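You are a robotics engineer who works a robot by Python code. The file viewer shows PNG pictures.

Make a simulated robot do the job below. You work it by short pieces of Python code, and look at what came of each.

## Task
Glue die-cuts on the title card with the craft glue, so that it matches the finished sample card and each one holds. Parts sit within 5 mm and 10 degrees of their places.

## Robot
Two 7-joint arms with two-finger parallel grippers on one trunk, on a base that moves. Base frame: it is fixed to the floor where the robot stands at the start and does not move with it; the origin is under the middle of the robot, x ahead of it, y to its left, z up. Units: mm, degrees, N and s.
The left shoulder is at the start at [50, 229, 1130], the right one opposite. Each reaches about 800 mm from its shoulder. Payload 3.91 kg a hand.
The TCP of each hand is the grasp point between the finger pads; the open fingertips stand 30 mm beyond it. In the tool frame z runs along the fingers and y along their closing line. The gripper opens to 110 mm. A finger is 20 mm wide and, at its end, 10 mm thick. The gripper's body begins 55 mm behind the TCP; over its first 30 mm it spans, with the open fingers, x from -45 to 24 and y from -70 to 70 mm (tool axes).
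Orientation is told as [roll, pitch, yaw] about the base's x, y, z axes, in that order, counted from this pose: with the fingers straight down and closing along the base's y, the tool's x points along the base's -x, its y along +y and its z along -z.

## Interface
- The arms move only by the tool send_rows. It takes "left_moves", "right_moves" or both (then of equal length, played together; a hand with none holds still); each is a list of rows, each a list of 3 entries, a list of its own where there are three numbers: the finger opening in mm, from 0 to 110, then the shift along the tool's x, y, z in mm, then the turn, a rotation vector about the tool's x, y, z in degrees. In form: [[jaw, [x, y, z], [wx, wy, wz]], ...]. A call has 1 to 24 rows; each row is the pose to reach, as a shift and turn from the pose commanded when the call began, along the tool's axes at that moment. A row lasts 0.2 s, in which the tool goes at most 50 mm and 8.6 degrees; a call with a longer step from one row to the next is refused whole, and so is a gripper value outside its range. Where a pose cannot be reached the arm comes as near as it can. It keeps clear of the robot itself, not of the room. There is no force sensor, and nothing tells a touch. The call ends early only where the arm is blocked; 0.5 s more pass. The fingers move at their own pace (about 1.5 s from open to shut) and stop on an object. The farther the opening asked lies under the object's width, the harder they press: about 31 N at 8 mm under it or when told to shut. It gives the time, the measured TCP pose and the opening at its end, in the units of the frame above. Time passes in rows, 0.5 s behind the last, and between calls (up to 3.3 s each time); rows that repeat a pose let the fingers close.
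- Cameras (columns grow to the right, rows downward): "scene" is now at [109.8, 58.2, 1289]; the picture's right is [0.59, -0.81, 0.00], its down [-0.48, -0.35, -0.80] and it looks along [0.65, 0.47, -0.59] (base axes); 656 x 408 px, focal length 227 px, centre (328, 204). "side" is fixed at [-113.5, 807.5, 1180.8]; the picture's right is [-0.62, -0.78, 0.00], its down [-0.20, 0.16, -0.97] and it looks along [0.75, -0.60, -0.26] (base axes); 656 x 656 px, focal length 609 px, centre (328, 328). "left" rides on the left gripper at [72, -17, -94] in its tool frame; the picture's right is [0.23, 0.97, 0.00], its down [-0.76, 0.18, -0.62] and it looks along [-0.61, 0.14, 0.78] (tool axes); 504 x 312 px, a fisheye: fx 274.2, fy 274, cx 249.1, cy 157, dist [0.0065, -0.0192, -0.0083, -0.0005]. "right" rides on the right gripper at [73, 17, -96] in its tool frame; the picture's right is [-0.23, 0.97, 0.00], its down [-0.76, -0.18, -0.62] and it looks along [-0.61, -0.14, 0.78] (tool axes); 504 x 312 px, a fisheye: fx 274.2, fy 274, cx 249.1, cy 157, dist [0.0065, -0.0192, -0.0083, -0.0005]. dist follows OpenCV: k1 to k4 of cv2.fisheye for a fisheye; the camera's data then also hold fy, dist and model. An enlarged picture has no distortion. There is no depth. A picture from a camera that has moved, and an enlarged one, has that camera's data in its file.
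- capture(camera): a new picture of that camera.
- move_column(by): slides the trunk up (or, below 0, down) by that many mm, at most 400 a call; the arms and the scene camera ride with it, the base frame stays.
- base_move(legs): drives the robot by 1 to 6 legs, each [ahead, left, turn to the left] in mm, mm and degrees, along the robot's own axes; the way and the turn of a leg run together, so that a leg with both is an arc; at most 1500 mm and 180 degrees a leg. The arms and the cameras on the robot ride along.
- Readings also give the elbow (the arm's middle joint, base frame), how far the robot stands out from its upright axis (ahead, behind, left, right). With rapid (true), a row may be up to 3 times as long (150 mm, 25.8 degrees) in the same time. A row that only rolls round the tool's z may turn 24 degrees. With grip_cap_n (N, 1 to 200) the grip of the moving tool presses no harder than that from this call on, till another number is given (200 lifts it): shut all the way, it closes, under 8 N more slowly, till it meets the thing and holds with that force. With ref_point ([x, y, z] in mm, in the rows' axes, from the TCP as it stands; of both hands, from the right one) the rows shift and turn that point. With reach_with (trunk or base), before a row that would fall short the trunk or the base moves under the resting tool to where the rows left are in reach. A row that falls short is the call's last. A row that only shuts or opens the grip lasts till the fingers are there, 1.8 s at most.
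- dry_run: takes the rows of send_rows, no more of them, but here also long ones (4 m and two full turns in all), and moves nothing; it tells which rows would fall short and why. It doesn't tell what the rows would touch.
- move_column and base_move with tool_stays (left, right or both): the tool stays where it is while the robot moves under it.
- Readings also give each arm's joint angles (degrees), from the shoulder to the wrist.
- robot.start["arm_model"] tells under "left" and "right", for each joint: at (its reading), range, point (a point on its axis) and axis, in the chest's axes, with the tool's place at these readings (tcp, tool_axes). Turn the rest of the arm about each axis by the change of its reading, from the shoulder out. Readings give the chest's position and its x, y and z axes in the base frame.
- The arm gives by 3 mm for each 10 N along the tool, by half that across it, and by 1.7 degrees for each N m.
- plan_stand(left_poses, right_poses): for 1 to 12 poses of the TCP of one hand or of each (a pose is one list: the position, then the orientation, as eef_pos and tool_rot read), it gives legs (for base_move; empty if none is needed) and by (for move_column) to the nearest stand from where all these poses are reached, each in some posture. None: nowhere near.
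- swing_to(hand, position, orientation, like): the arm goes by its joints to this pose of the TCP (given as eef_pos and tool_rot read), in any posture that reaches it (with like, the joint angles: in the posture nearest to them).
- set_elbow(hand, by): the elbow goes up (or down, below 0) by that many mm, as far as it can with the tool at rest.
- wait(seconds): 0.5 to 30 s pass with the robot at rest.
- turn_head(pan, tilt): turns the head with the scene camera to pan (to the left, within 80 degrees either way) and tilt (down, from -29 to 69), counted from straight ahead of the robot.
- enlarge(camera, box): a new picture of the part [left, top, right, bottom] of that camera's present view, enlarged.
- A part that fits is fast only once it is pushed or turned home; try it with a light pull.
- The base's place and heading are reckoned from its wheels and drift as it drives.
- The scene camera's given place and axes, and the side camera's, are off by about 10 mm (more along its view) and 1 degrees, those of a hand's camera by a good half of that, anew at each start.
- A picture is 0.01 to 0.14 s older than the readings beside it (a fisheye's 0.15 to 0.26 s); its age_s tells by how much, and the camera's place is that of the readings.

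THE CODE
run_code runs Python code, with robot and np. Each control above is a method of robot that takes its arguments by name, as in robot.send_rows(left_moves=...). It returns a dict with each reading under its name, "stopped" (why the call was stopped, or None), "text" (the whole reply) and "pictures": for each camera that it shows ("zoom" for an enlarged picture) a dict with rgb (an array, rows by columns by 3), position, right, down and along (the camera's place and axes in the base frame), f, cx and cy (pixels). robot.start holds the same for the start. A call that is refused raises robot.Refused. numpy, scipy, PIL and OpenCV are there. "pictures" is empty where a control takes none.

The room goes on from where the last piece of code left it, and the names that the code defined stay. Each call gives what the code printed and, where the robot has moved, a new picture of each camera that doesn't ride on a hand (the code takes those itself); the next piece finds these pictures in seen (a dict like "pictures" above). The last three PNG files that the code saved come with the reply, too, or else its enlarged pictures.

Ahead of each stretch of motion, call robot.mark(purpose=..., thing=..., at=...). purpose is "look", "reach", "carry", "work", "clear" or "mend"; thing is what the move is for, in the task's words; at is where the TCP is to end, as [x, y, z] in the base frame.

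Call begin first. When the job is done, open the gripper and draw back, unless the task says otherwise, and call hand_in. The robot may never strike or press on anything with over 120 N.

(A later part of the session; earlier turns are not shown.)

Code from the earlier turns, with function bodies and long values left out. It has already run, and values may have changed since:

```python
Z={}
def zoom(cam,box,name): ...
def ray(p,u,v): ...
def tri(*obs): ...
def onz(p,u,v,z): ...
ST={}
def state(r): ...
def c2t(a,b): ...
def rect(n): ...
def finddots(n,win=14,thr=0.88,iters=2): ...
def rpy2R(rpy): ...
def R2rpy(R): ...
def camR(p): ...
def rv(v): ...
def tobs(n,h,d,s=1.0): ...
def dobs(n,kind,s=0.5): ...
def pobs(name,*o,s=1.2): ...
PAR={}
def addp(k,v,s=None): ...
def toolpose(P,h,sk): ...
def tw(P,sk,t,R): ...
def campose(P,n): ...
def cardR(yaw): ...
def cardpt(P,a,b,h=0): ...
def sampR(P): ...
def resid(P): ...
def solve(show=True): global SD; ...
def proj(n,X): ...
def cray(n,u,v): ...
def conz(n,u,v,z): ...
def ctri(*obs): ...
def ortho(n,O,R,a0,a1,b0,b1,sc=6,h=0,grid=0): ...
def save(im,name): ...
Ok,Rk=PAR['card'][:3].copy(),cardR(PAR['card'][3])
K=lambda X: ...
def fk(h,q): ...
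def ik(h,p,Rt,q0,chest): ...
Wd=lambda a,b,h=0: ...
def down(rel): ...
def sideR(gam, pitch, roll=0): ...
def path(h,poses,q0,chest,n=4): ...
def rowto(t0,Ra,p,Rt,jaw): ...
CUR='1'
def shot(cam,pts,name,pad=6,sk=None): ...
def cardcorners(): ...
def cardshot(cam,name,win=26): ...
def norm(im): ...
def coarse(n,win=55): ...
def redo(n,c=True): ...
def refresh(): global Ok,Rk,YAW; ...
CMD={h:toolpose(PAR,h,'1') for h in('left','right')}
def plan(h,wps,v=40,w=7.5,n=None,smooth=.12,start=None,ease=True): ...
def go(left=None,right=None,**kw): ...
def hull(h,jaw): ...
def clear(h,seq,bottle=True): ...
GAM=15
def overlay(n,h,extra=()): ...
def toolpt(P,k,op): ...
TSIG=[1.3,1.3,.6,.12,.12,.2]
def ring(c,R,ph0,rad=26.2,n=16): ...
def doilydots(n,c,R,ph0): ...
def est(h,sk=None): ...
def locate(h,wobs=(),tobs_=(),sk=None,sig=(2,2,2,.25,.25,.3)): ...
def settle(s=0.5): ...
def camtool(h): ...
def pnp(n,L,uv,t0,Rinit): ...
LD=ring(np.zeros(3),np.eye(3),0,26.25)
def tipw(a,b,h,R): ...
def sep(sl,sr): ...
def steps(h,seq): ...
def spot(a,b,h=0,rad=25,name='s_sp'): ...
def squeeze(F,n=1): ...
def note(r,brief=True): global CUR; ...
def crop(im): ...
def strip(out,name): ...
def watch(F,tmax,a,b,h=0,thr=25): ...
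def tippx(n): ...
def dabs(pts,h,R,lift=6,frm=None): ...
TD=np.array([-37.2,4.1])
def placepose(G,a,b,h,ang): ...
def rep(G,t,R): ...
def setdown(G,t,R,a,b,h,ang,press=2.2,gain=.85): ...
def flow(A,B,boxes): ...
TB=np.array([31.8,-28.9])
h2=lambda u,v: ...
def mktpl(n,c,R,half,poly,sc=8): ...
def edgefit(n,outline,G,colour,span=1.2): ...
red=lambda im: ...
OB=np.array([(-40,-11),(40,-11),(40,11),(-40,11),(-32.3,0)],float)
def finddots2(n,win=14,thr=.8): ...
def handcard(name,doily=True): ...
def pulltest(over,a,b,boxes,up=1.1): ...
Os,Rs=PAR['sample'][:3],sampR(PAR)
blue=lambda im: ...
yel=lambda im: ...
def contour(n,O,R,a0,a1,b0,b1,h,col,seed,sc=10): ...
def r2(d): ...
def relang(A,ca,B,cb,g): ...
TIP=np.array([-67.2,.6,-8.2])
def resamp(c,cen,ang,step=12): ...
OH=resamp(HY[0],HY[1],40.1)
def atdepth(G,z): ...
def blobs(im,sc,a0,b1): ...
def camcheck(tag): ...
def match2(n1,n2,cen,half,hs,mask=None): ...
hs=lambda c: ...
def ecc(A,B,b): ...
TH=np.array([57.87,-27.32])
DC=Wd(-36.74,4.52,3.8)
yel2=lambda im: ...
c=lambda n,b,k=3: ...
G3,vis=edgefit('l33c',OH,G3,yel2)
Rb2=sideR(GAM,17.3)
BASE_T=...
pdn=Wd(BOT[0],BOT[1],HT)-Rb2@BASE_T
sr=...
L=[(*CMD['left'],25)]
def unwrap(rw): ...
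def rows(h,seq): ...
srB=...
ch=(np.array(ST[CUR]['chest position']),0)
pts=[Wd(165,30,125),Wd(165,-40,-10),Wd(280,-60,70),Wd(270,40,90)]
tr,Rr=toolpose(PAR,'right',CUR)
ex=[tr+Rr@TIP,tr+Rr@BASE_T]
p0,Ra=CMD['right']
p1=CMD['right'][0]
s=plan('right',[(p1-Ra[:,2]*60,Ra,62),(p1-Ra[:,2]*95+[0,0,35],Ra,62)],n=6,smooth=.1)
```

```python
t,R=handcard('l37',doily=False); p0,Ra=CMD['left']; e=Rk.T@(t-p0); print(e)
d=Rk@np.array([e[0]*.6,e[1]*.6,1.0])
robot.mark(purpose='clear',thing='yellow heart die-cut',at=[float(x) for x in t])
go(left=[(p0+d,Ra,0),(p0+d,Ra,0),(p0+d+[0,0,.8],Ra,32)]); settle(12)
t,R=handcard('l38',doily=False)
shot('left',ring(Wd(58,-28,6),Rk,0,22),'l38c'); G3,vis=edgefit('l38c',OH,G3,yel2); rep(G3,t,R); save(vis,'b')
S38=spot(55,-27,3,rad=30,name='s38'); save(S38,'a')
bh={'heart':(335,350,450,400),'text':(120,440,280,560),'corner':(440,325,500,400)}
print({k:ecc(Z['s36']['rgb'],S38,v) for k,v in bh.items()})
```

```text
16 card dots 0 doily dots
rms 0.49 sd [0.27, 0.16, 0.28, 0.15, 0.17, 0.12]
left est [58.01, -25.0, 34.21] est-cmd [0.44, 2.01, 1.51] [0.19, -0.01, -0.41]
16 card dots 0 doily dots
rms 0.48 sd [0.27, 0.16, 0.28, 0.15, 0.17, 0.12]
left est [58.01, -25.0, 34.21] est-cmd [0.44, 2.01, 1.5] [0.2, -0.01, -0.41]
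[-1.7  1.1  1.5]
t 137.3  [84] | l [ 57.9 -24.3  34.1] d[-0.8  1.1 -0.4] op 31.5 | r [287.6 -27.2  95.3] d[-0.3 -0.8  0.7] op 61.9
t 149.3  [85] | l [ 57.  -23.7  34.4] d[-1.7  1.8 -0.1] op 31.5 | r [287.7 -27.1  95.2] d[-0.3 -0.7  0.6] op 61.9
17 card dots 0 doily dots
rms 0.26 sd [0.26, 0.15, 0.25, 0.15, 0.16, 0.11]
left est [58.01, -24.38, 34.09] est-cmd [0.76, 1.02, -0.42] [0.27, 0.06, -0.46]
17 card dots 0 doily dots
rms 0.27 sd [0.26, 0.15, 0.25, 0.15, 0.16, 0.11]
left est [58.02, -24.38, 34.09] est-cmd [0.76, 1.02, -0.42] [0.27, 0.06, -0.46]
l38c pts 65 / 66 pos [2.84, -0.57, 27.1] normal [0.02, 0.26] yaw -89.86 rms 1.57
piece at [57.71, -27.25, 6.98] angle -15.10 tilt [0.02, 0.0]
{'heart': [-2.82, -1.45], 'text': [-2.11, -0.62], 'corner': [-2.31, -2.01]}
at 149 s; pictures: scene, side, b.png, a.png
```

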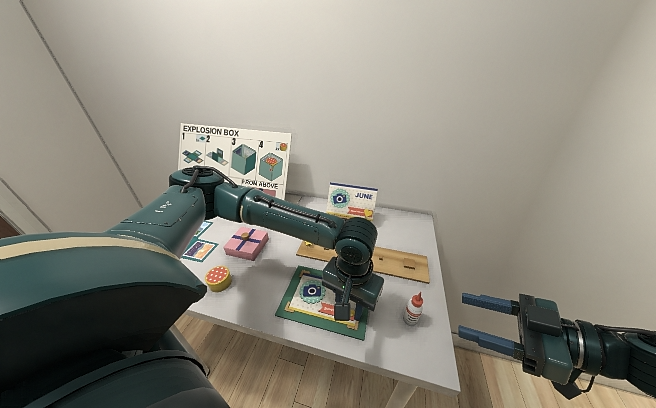

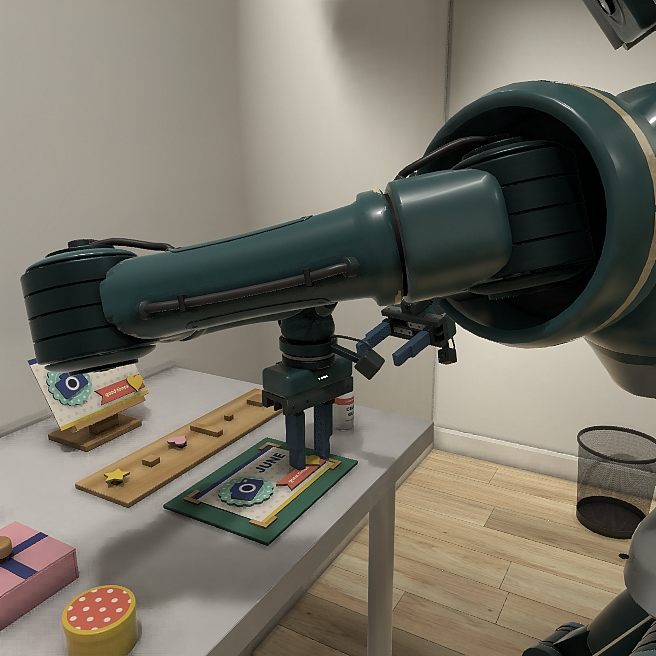

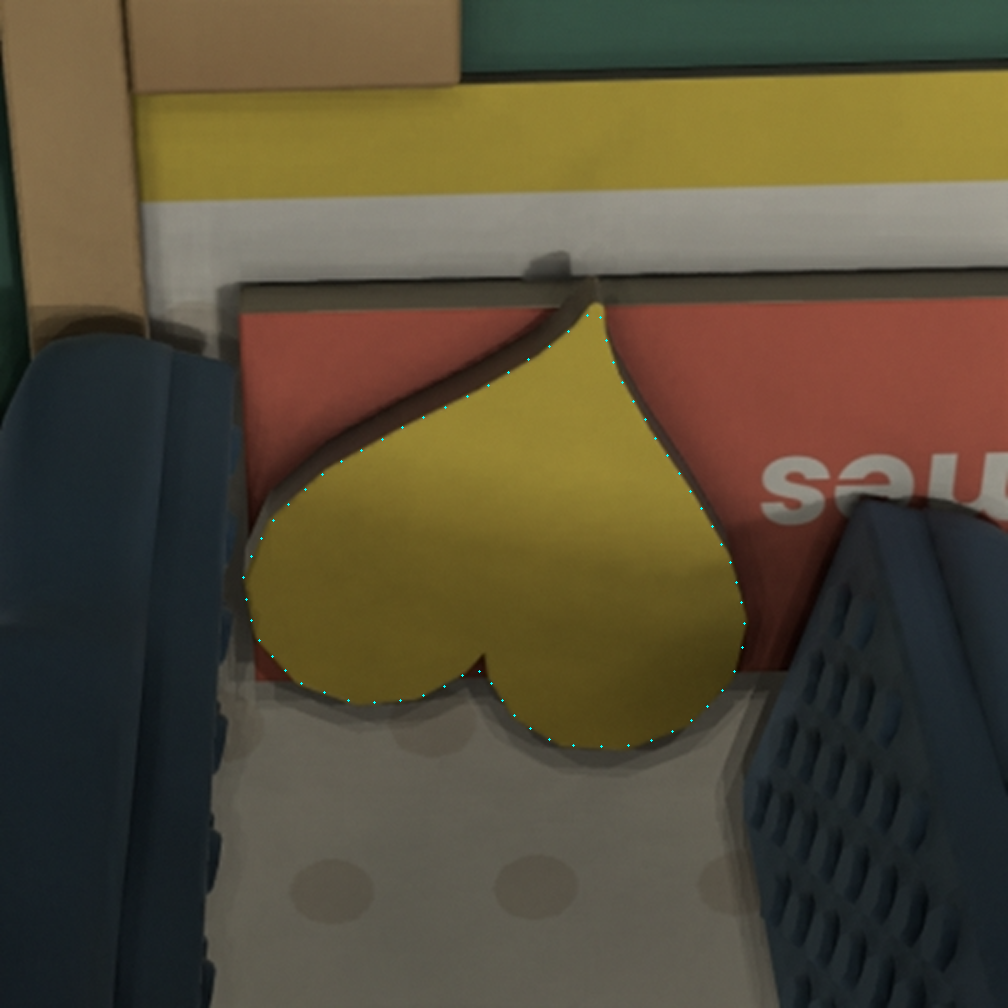

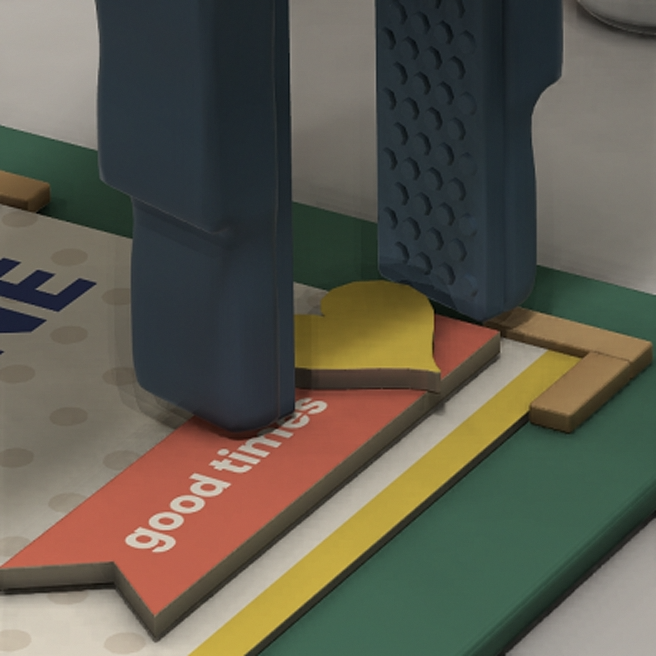

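```python
p0,Ra=CMD['left']
robot.mark(purpose='work',thing='yellow heart die-cut',at=[float(x) for x in t+[0,0,1.3]])
go(left=[(p0,Ra,0)],grip_cap_n=3); A=spot(55,-27,3,rad=30,name='s39')
go(left=[(p0+[0,0,z],Ra,0) for z in(.7,1.3)]); settle()
B=spot(55,-27,3,rad=30,name='s40'); bh['stripe']=(300,470,470,600); bh['bracket']=(530,340,650,430)
print({k:ecc(S38,A,v) for k,v in bh.items()}); print({k:ecc(A,B,v) for k,v in bh.items()}); save(A,'a'); save(B,'b')
```

```text
t 150.7  [86] | l [ 57.  -23.7  34.4] d[-1.7  1.8 -0.1] op 25.9 | r [287.7 -27.1  95.2] d[-0.3 -0.7  0.6] op 61.9
t 151.5  [87] | l [ 59.1 -25.5  36.1] d[ 0.4 -0.1  0.3] op 25.9 | r [287.7 -27.1  95.2] d[-0.3 -0.7  0.6] op 61.9
t 152.0  [88] | l [ 59.1 -25.5  36.2] d[ 0.4 -0.1  0.4] op 25.9 | r [287.7 -27.1  95.2] d[-0.3 -0.7  0.6] op 61.9
{'heart': [-1.22, 0.64], 'text': [-1.39, 0.71], 'corner': [-1.84, 1.27], 'stripe': [-0.4, -0.13], 'bracket': [-0.38, 0.36]}
{'heart': [2.75, -9.99], 'text': [2.97, -9.93], 'corner': [-0.02, -7.33], 'stripe': [-3.63, -0.86], 'bracket': [0.65, -0.54]}
at 152 s; pictures: scene, side, a.png, b.png
```

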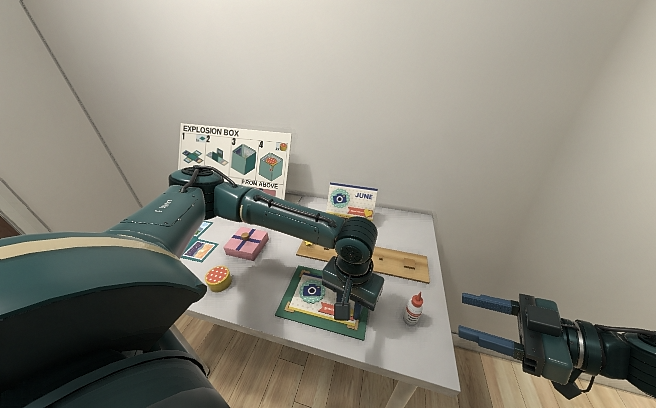

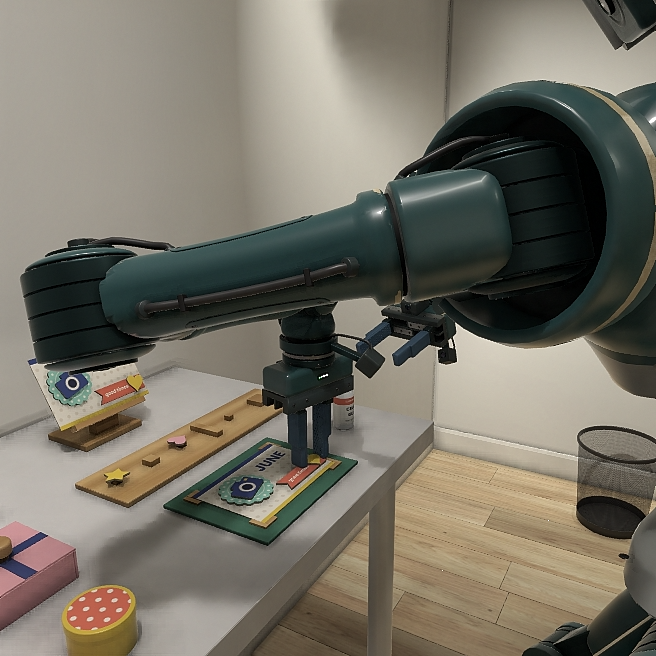

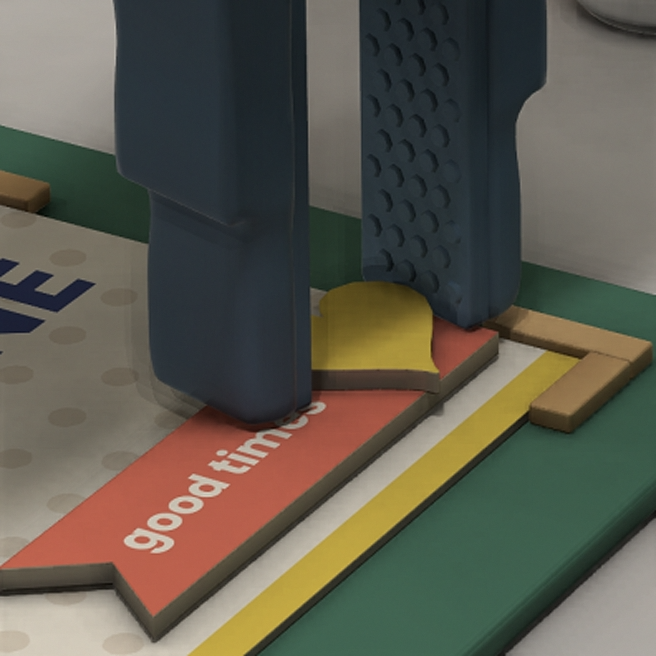

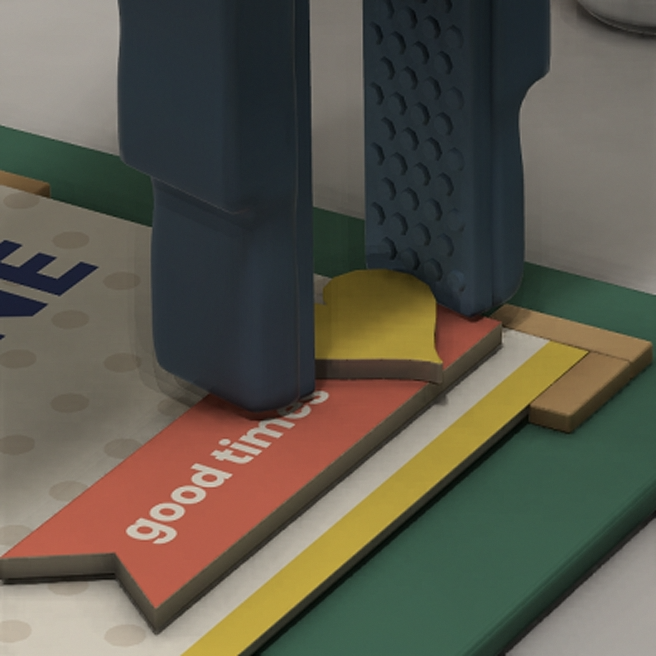

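```python
p0,Ra=CMD['left']; d=Rk@np.array([-.4,.4,-1.6])
pe=Wd(-10,-20,165)
robot.mark(purpose='clear',thing='title card',at=[float(x) for x in pe])
go(left=[(p0+d*.6,Ra,0),(p0+d,Ra,0),(p0+d,Ra,0),(p0+d,Ra,36)])
C=spot(55,-27,3,rad=30,name='s41'); print({k:ecc(A,C,v) for k,v in bh.items()})
p1=CMD['left'][0]; s0=[(p1+[0,0,8],Ra,36)]
go(left=s0+plan('left',[(p1+[0,0,50],Ra,60),(pe,down(-15),80)],n=7,start=s0[0])); settle(1)
t,R=handcard('l42',doily=False)
cs=np.r_[cardcorners()*1.0,cardcorners()+[0,0,8]]
shot('side',cs,'s42',pad=10); shot('scene',cs,'h42',pad=8); addp('h_'+CUR,np.zeros(6),[1.5,1.5,.5,.05,.05,.1])
save(Z['s42']['rgb'],'a'); save(Z['h42']['rgb'],'b')
save(np.concatenate([ortho('s_sample',Os,Rs,-85,85,-58,58,5,4.5,0),ortho('l42',Ok,Rk,-85,85,-58,58,5,5,0)],0),'c')
```

```text
t 153.1  [89] | l [ 58.3 -24.9  33.8] d[-0.   0.2 -0.4] op 35.8 | r [287.8 -27.2  95.2] d[-0.2 -0.7  0.6] op 61.9
{'heart': [-0.91, 2.15], 'text': [-1.5, 2.41], 'corner': [0.29, 1.26], 'stripe': [1.02, 0.39], 'bracket': [-1.01, 1.01]}
t 155.1  [90] | l [-11.  -20.2 163.4] d[-1.  -0.2 -1.6] op 80.1 | r [287.6 -27.2  95.2] d[-0.3 -0.8  0.6] op 61.9
t 156.1  [91] | l [-10.7 -20.1 163. ] d[-0.7 -0.1 -2. ] op 80.1 | r [287.7 -27.1  95.3] d[-0.3 -0.7  0.7] op 61.9
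29 card dots 0 doily dots
rms 0.52 sd [0.54, 0.55, 0.29, 0.18, 0.19, 0.07]
left est [-9.89, -19.82, 163.8] est-cmd [0.21, -0.03, -1.2] [0.09, -0.12, -0.43]
29 card dots 0 doily dots
rms 0.50 sd [0.54, 0.55, 0.29, 0.18, 0.19, 0.07]
left est [-9.89, -19.81, 163.8] est-cmd [0.22, -0.03, -1.2] [0.09, -0.12, -0.43]
at 156 s; pictures: scene, side, a.png, b.png, c.png
```

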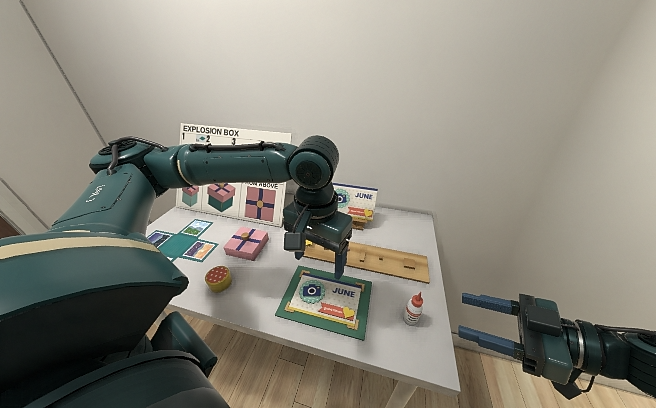

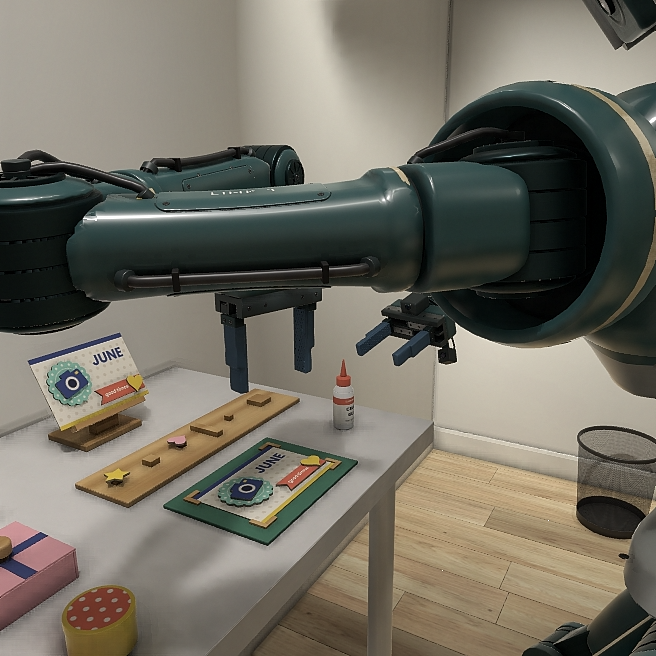

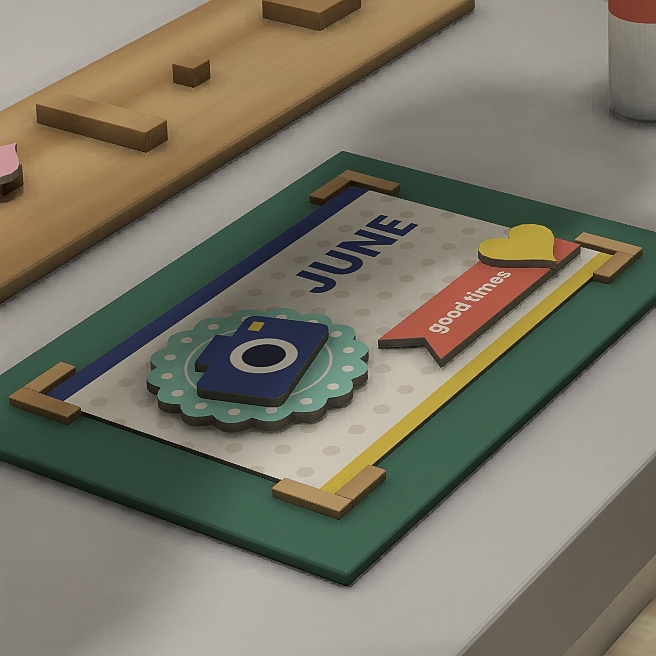

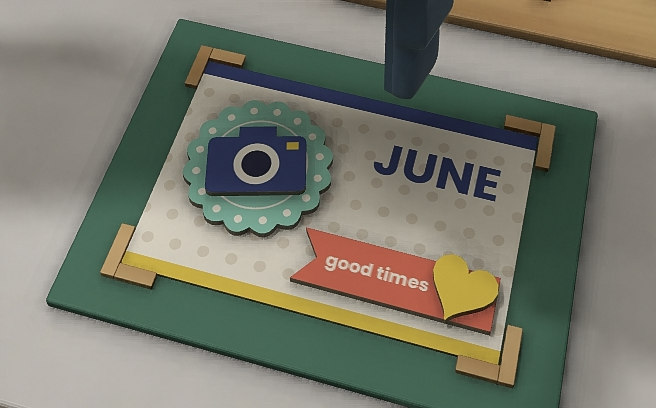

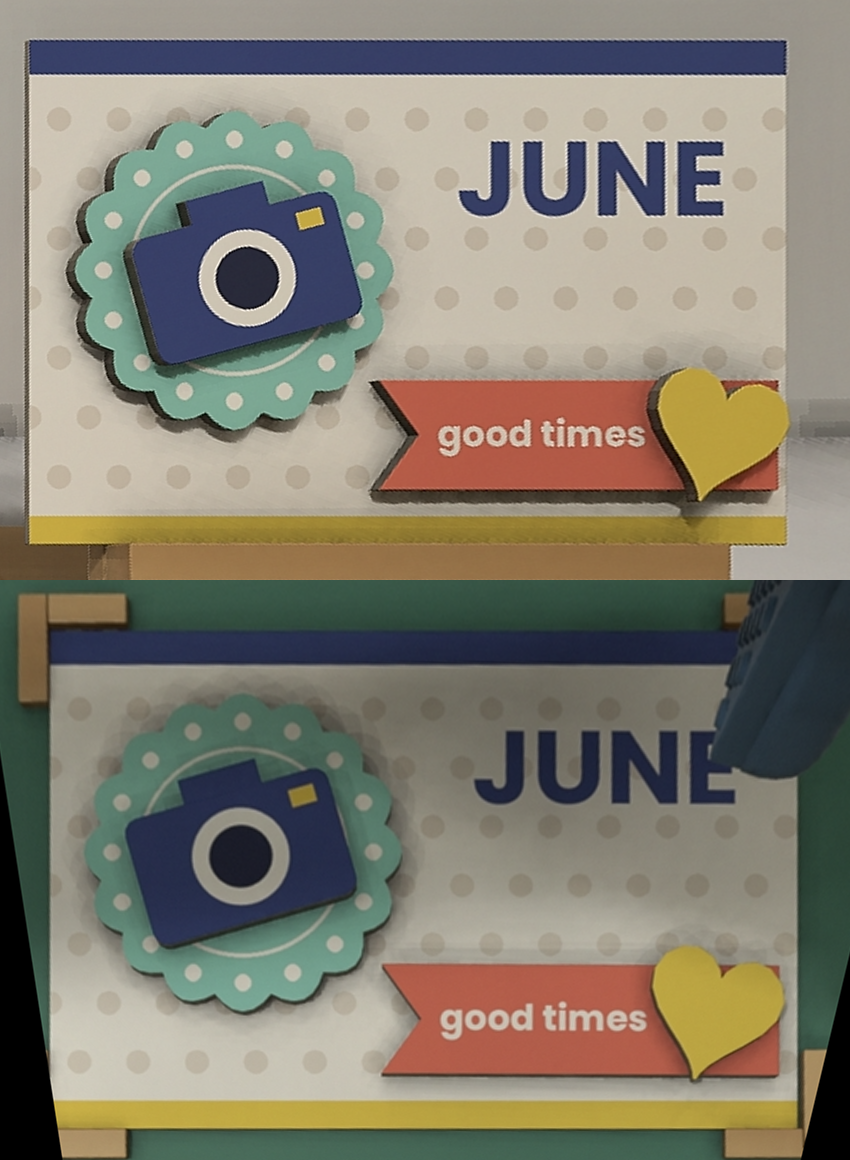

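```python
settle(15)
t,R=handcard('l43',doily=False)
d=doilydots('l43',DC,Rk,0); P_=np.array([K(conz('l43',*d[k],Ok[2]+3.8))[:2] for k in d]); L_=np.array([LD[k][:2] for k in d])
a_,b_=P_-P_.mean(0),L_-L_.mean(0); ang=np.degrees(np.arctan2((b_[:,0]*a_[:,1]-b_[:,1]*a_[:,0]).sum(),(a_*b_).sum()))
print('doily off',(P_.mean(0)-r2(ang)@L_.mean(0)-TD).round(1),round(ang,1))
b=blobs(ortho('l43',Ok,Rk,-67,-7,-27,33,10,6.8),10,-67,33); print('camera off',(b[0]-[-36.7,2.25]).round(1),round(b[3]-43.57,1))
for nm,O,cen,h,an,col in(('banner',OB,TB,3.65,0,red),('heart',OH,TH,6.7,-15,yel2)):
    G,_=edgefit('l43',O,(R.T@(Wd(*cen,h)-t),R.T@Rk@rv([0,0,an])),col); X=t+R@G[0]; o,_=campose(PAR,'l43'); X=o+(X-o)*(Ok[2]+h-o[2])/(X[2]-o[2])
    Rw=Rk.T@R@G[1]; print(nm,'off',(K(X)[:2]-cen).round(1),round(np.degrees(np.arctan2(Rw[1,0],Rw[0,0]))-an,1))
zoom('side',[70,340,380,560],'final')
```

```text
t 171.1  [92] | l [-10.7 -20.1 163. ] d[-0.7 -0.1 -2. ] op 80.1 | r [287.7 -27.1  95.2] d[-0.3 -0.7  0.6] op 61.9
29 card dots 0 doily dots
rms 0.52 sd [0.54, 0.55, 0.29, 0.18, 0.19, 0.07]
left est [-9.9, -19.82, 163.81] est-cmd [0.21, -0.03, -1.19] [0.09, -0.12, -0.43]
29 card dots 0 doily dots
rms 0.50 sd [0.54, 0.55, 0.29, 0.18, 0.19, 0.07]
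left est [-9.91, -19.82, 163.81] est-cmd [0.21, -0.02, -1.19] [0.08, -0.13, -0.43]
doily off [0.5 0. ] 0.0
camera off [-0.  -0.2] 1.0
l43 pts 100 / 126 pos [-1.89, -42.53, 162.11] normal [-1.1, 0.28] yaw -105.18 rms 0.28
banner off [-0.6 -0.6] -0.3
l43 pts 66 / 66 pos [-10.48, -67.25, 157.43] normal [-0.15, -1.93] yaw -90.64 rms 0.82
heart off [-0.3  0. ] 0.2
final (656, 656, 3) {'position': array([-113.5,  807.5, 1180.8]), 'right': array([-0.6, -0.8,  0. ]), 'down': array([-0.2,  0.2, -1. ]), 'along': array([ 0.8, -0.6, -0.3]), 'f': 1289.4, 'cx': 546.0, 'cy': 69.8, 'age_s': 0.096}
at 171 s; pictures: scene, side, final.png
```

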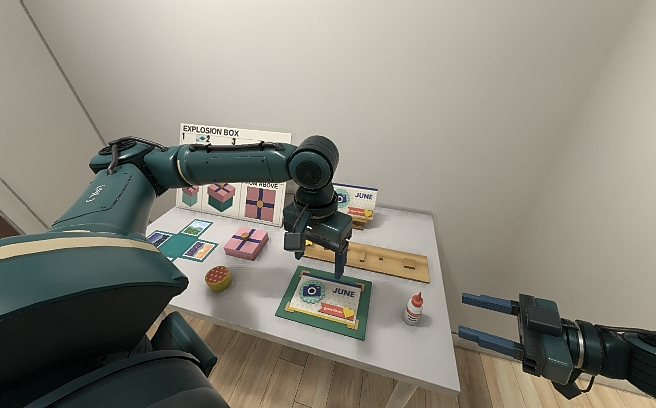

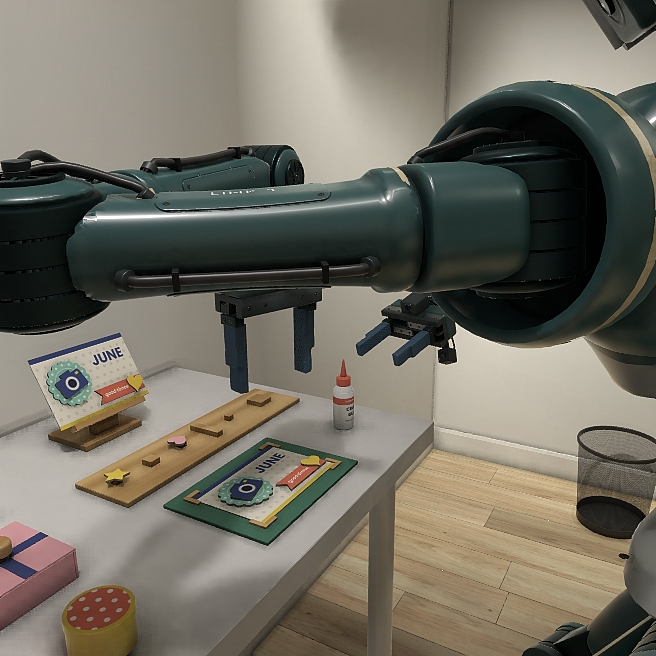

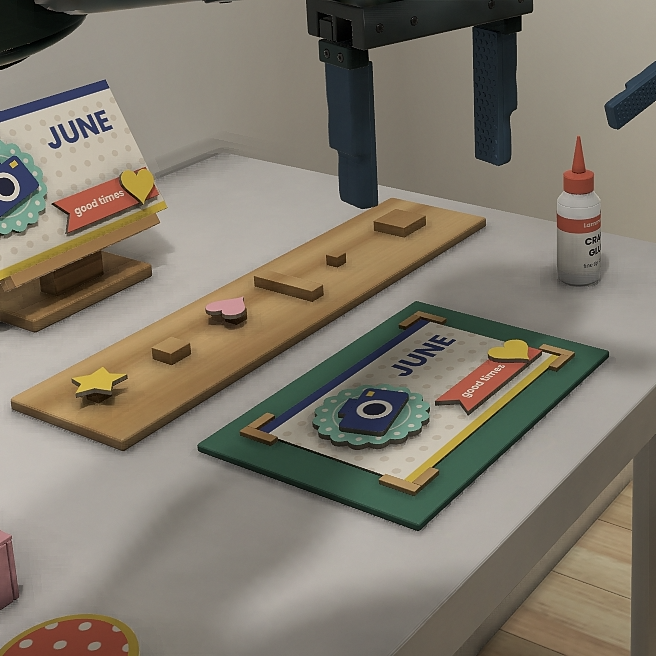

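Request:
hand_in()

```text
Handed in.
```

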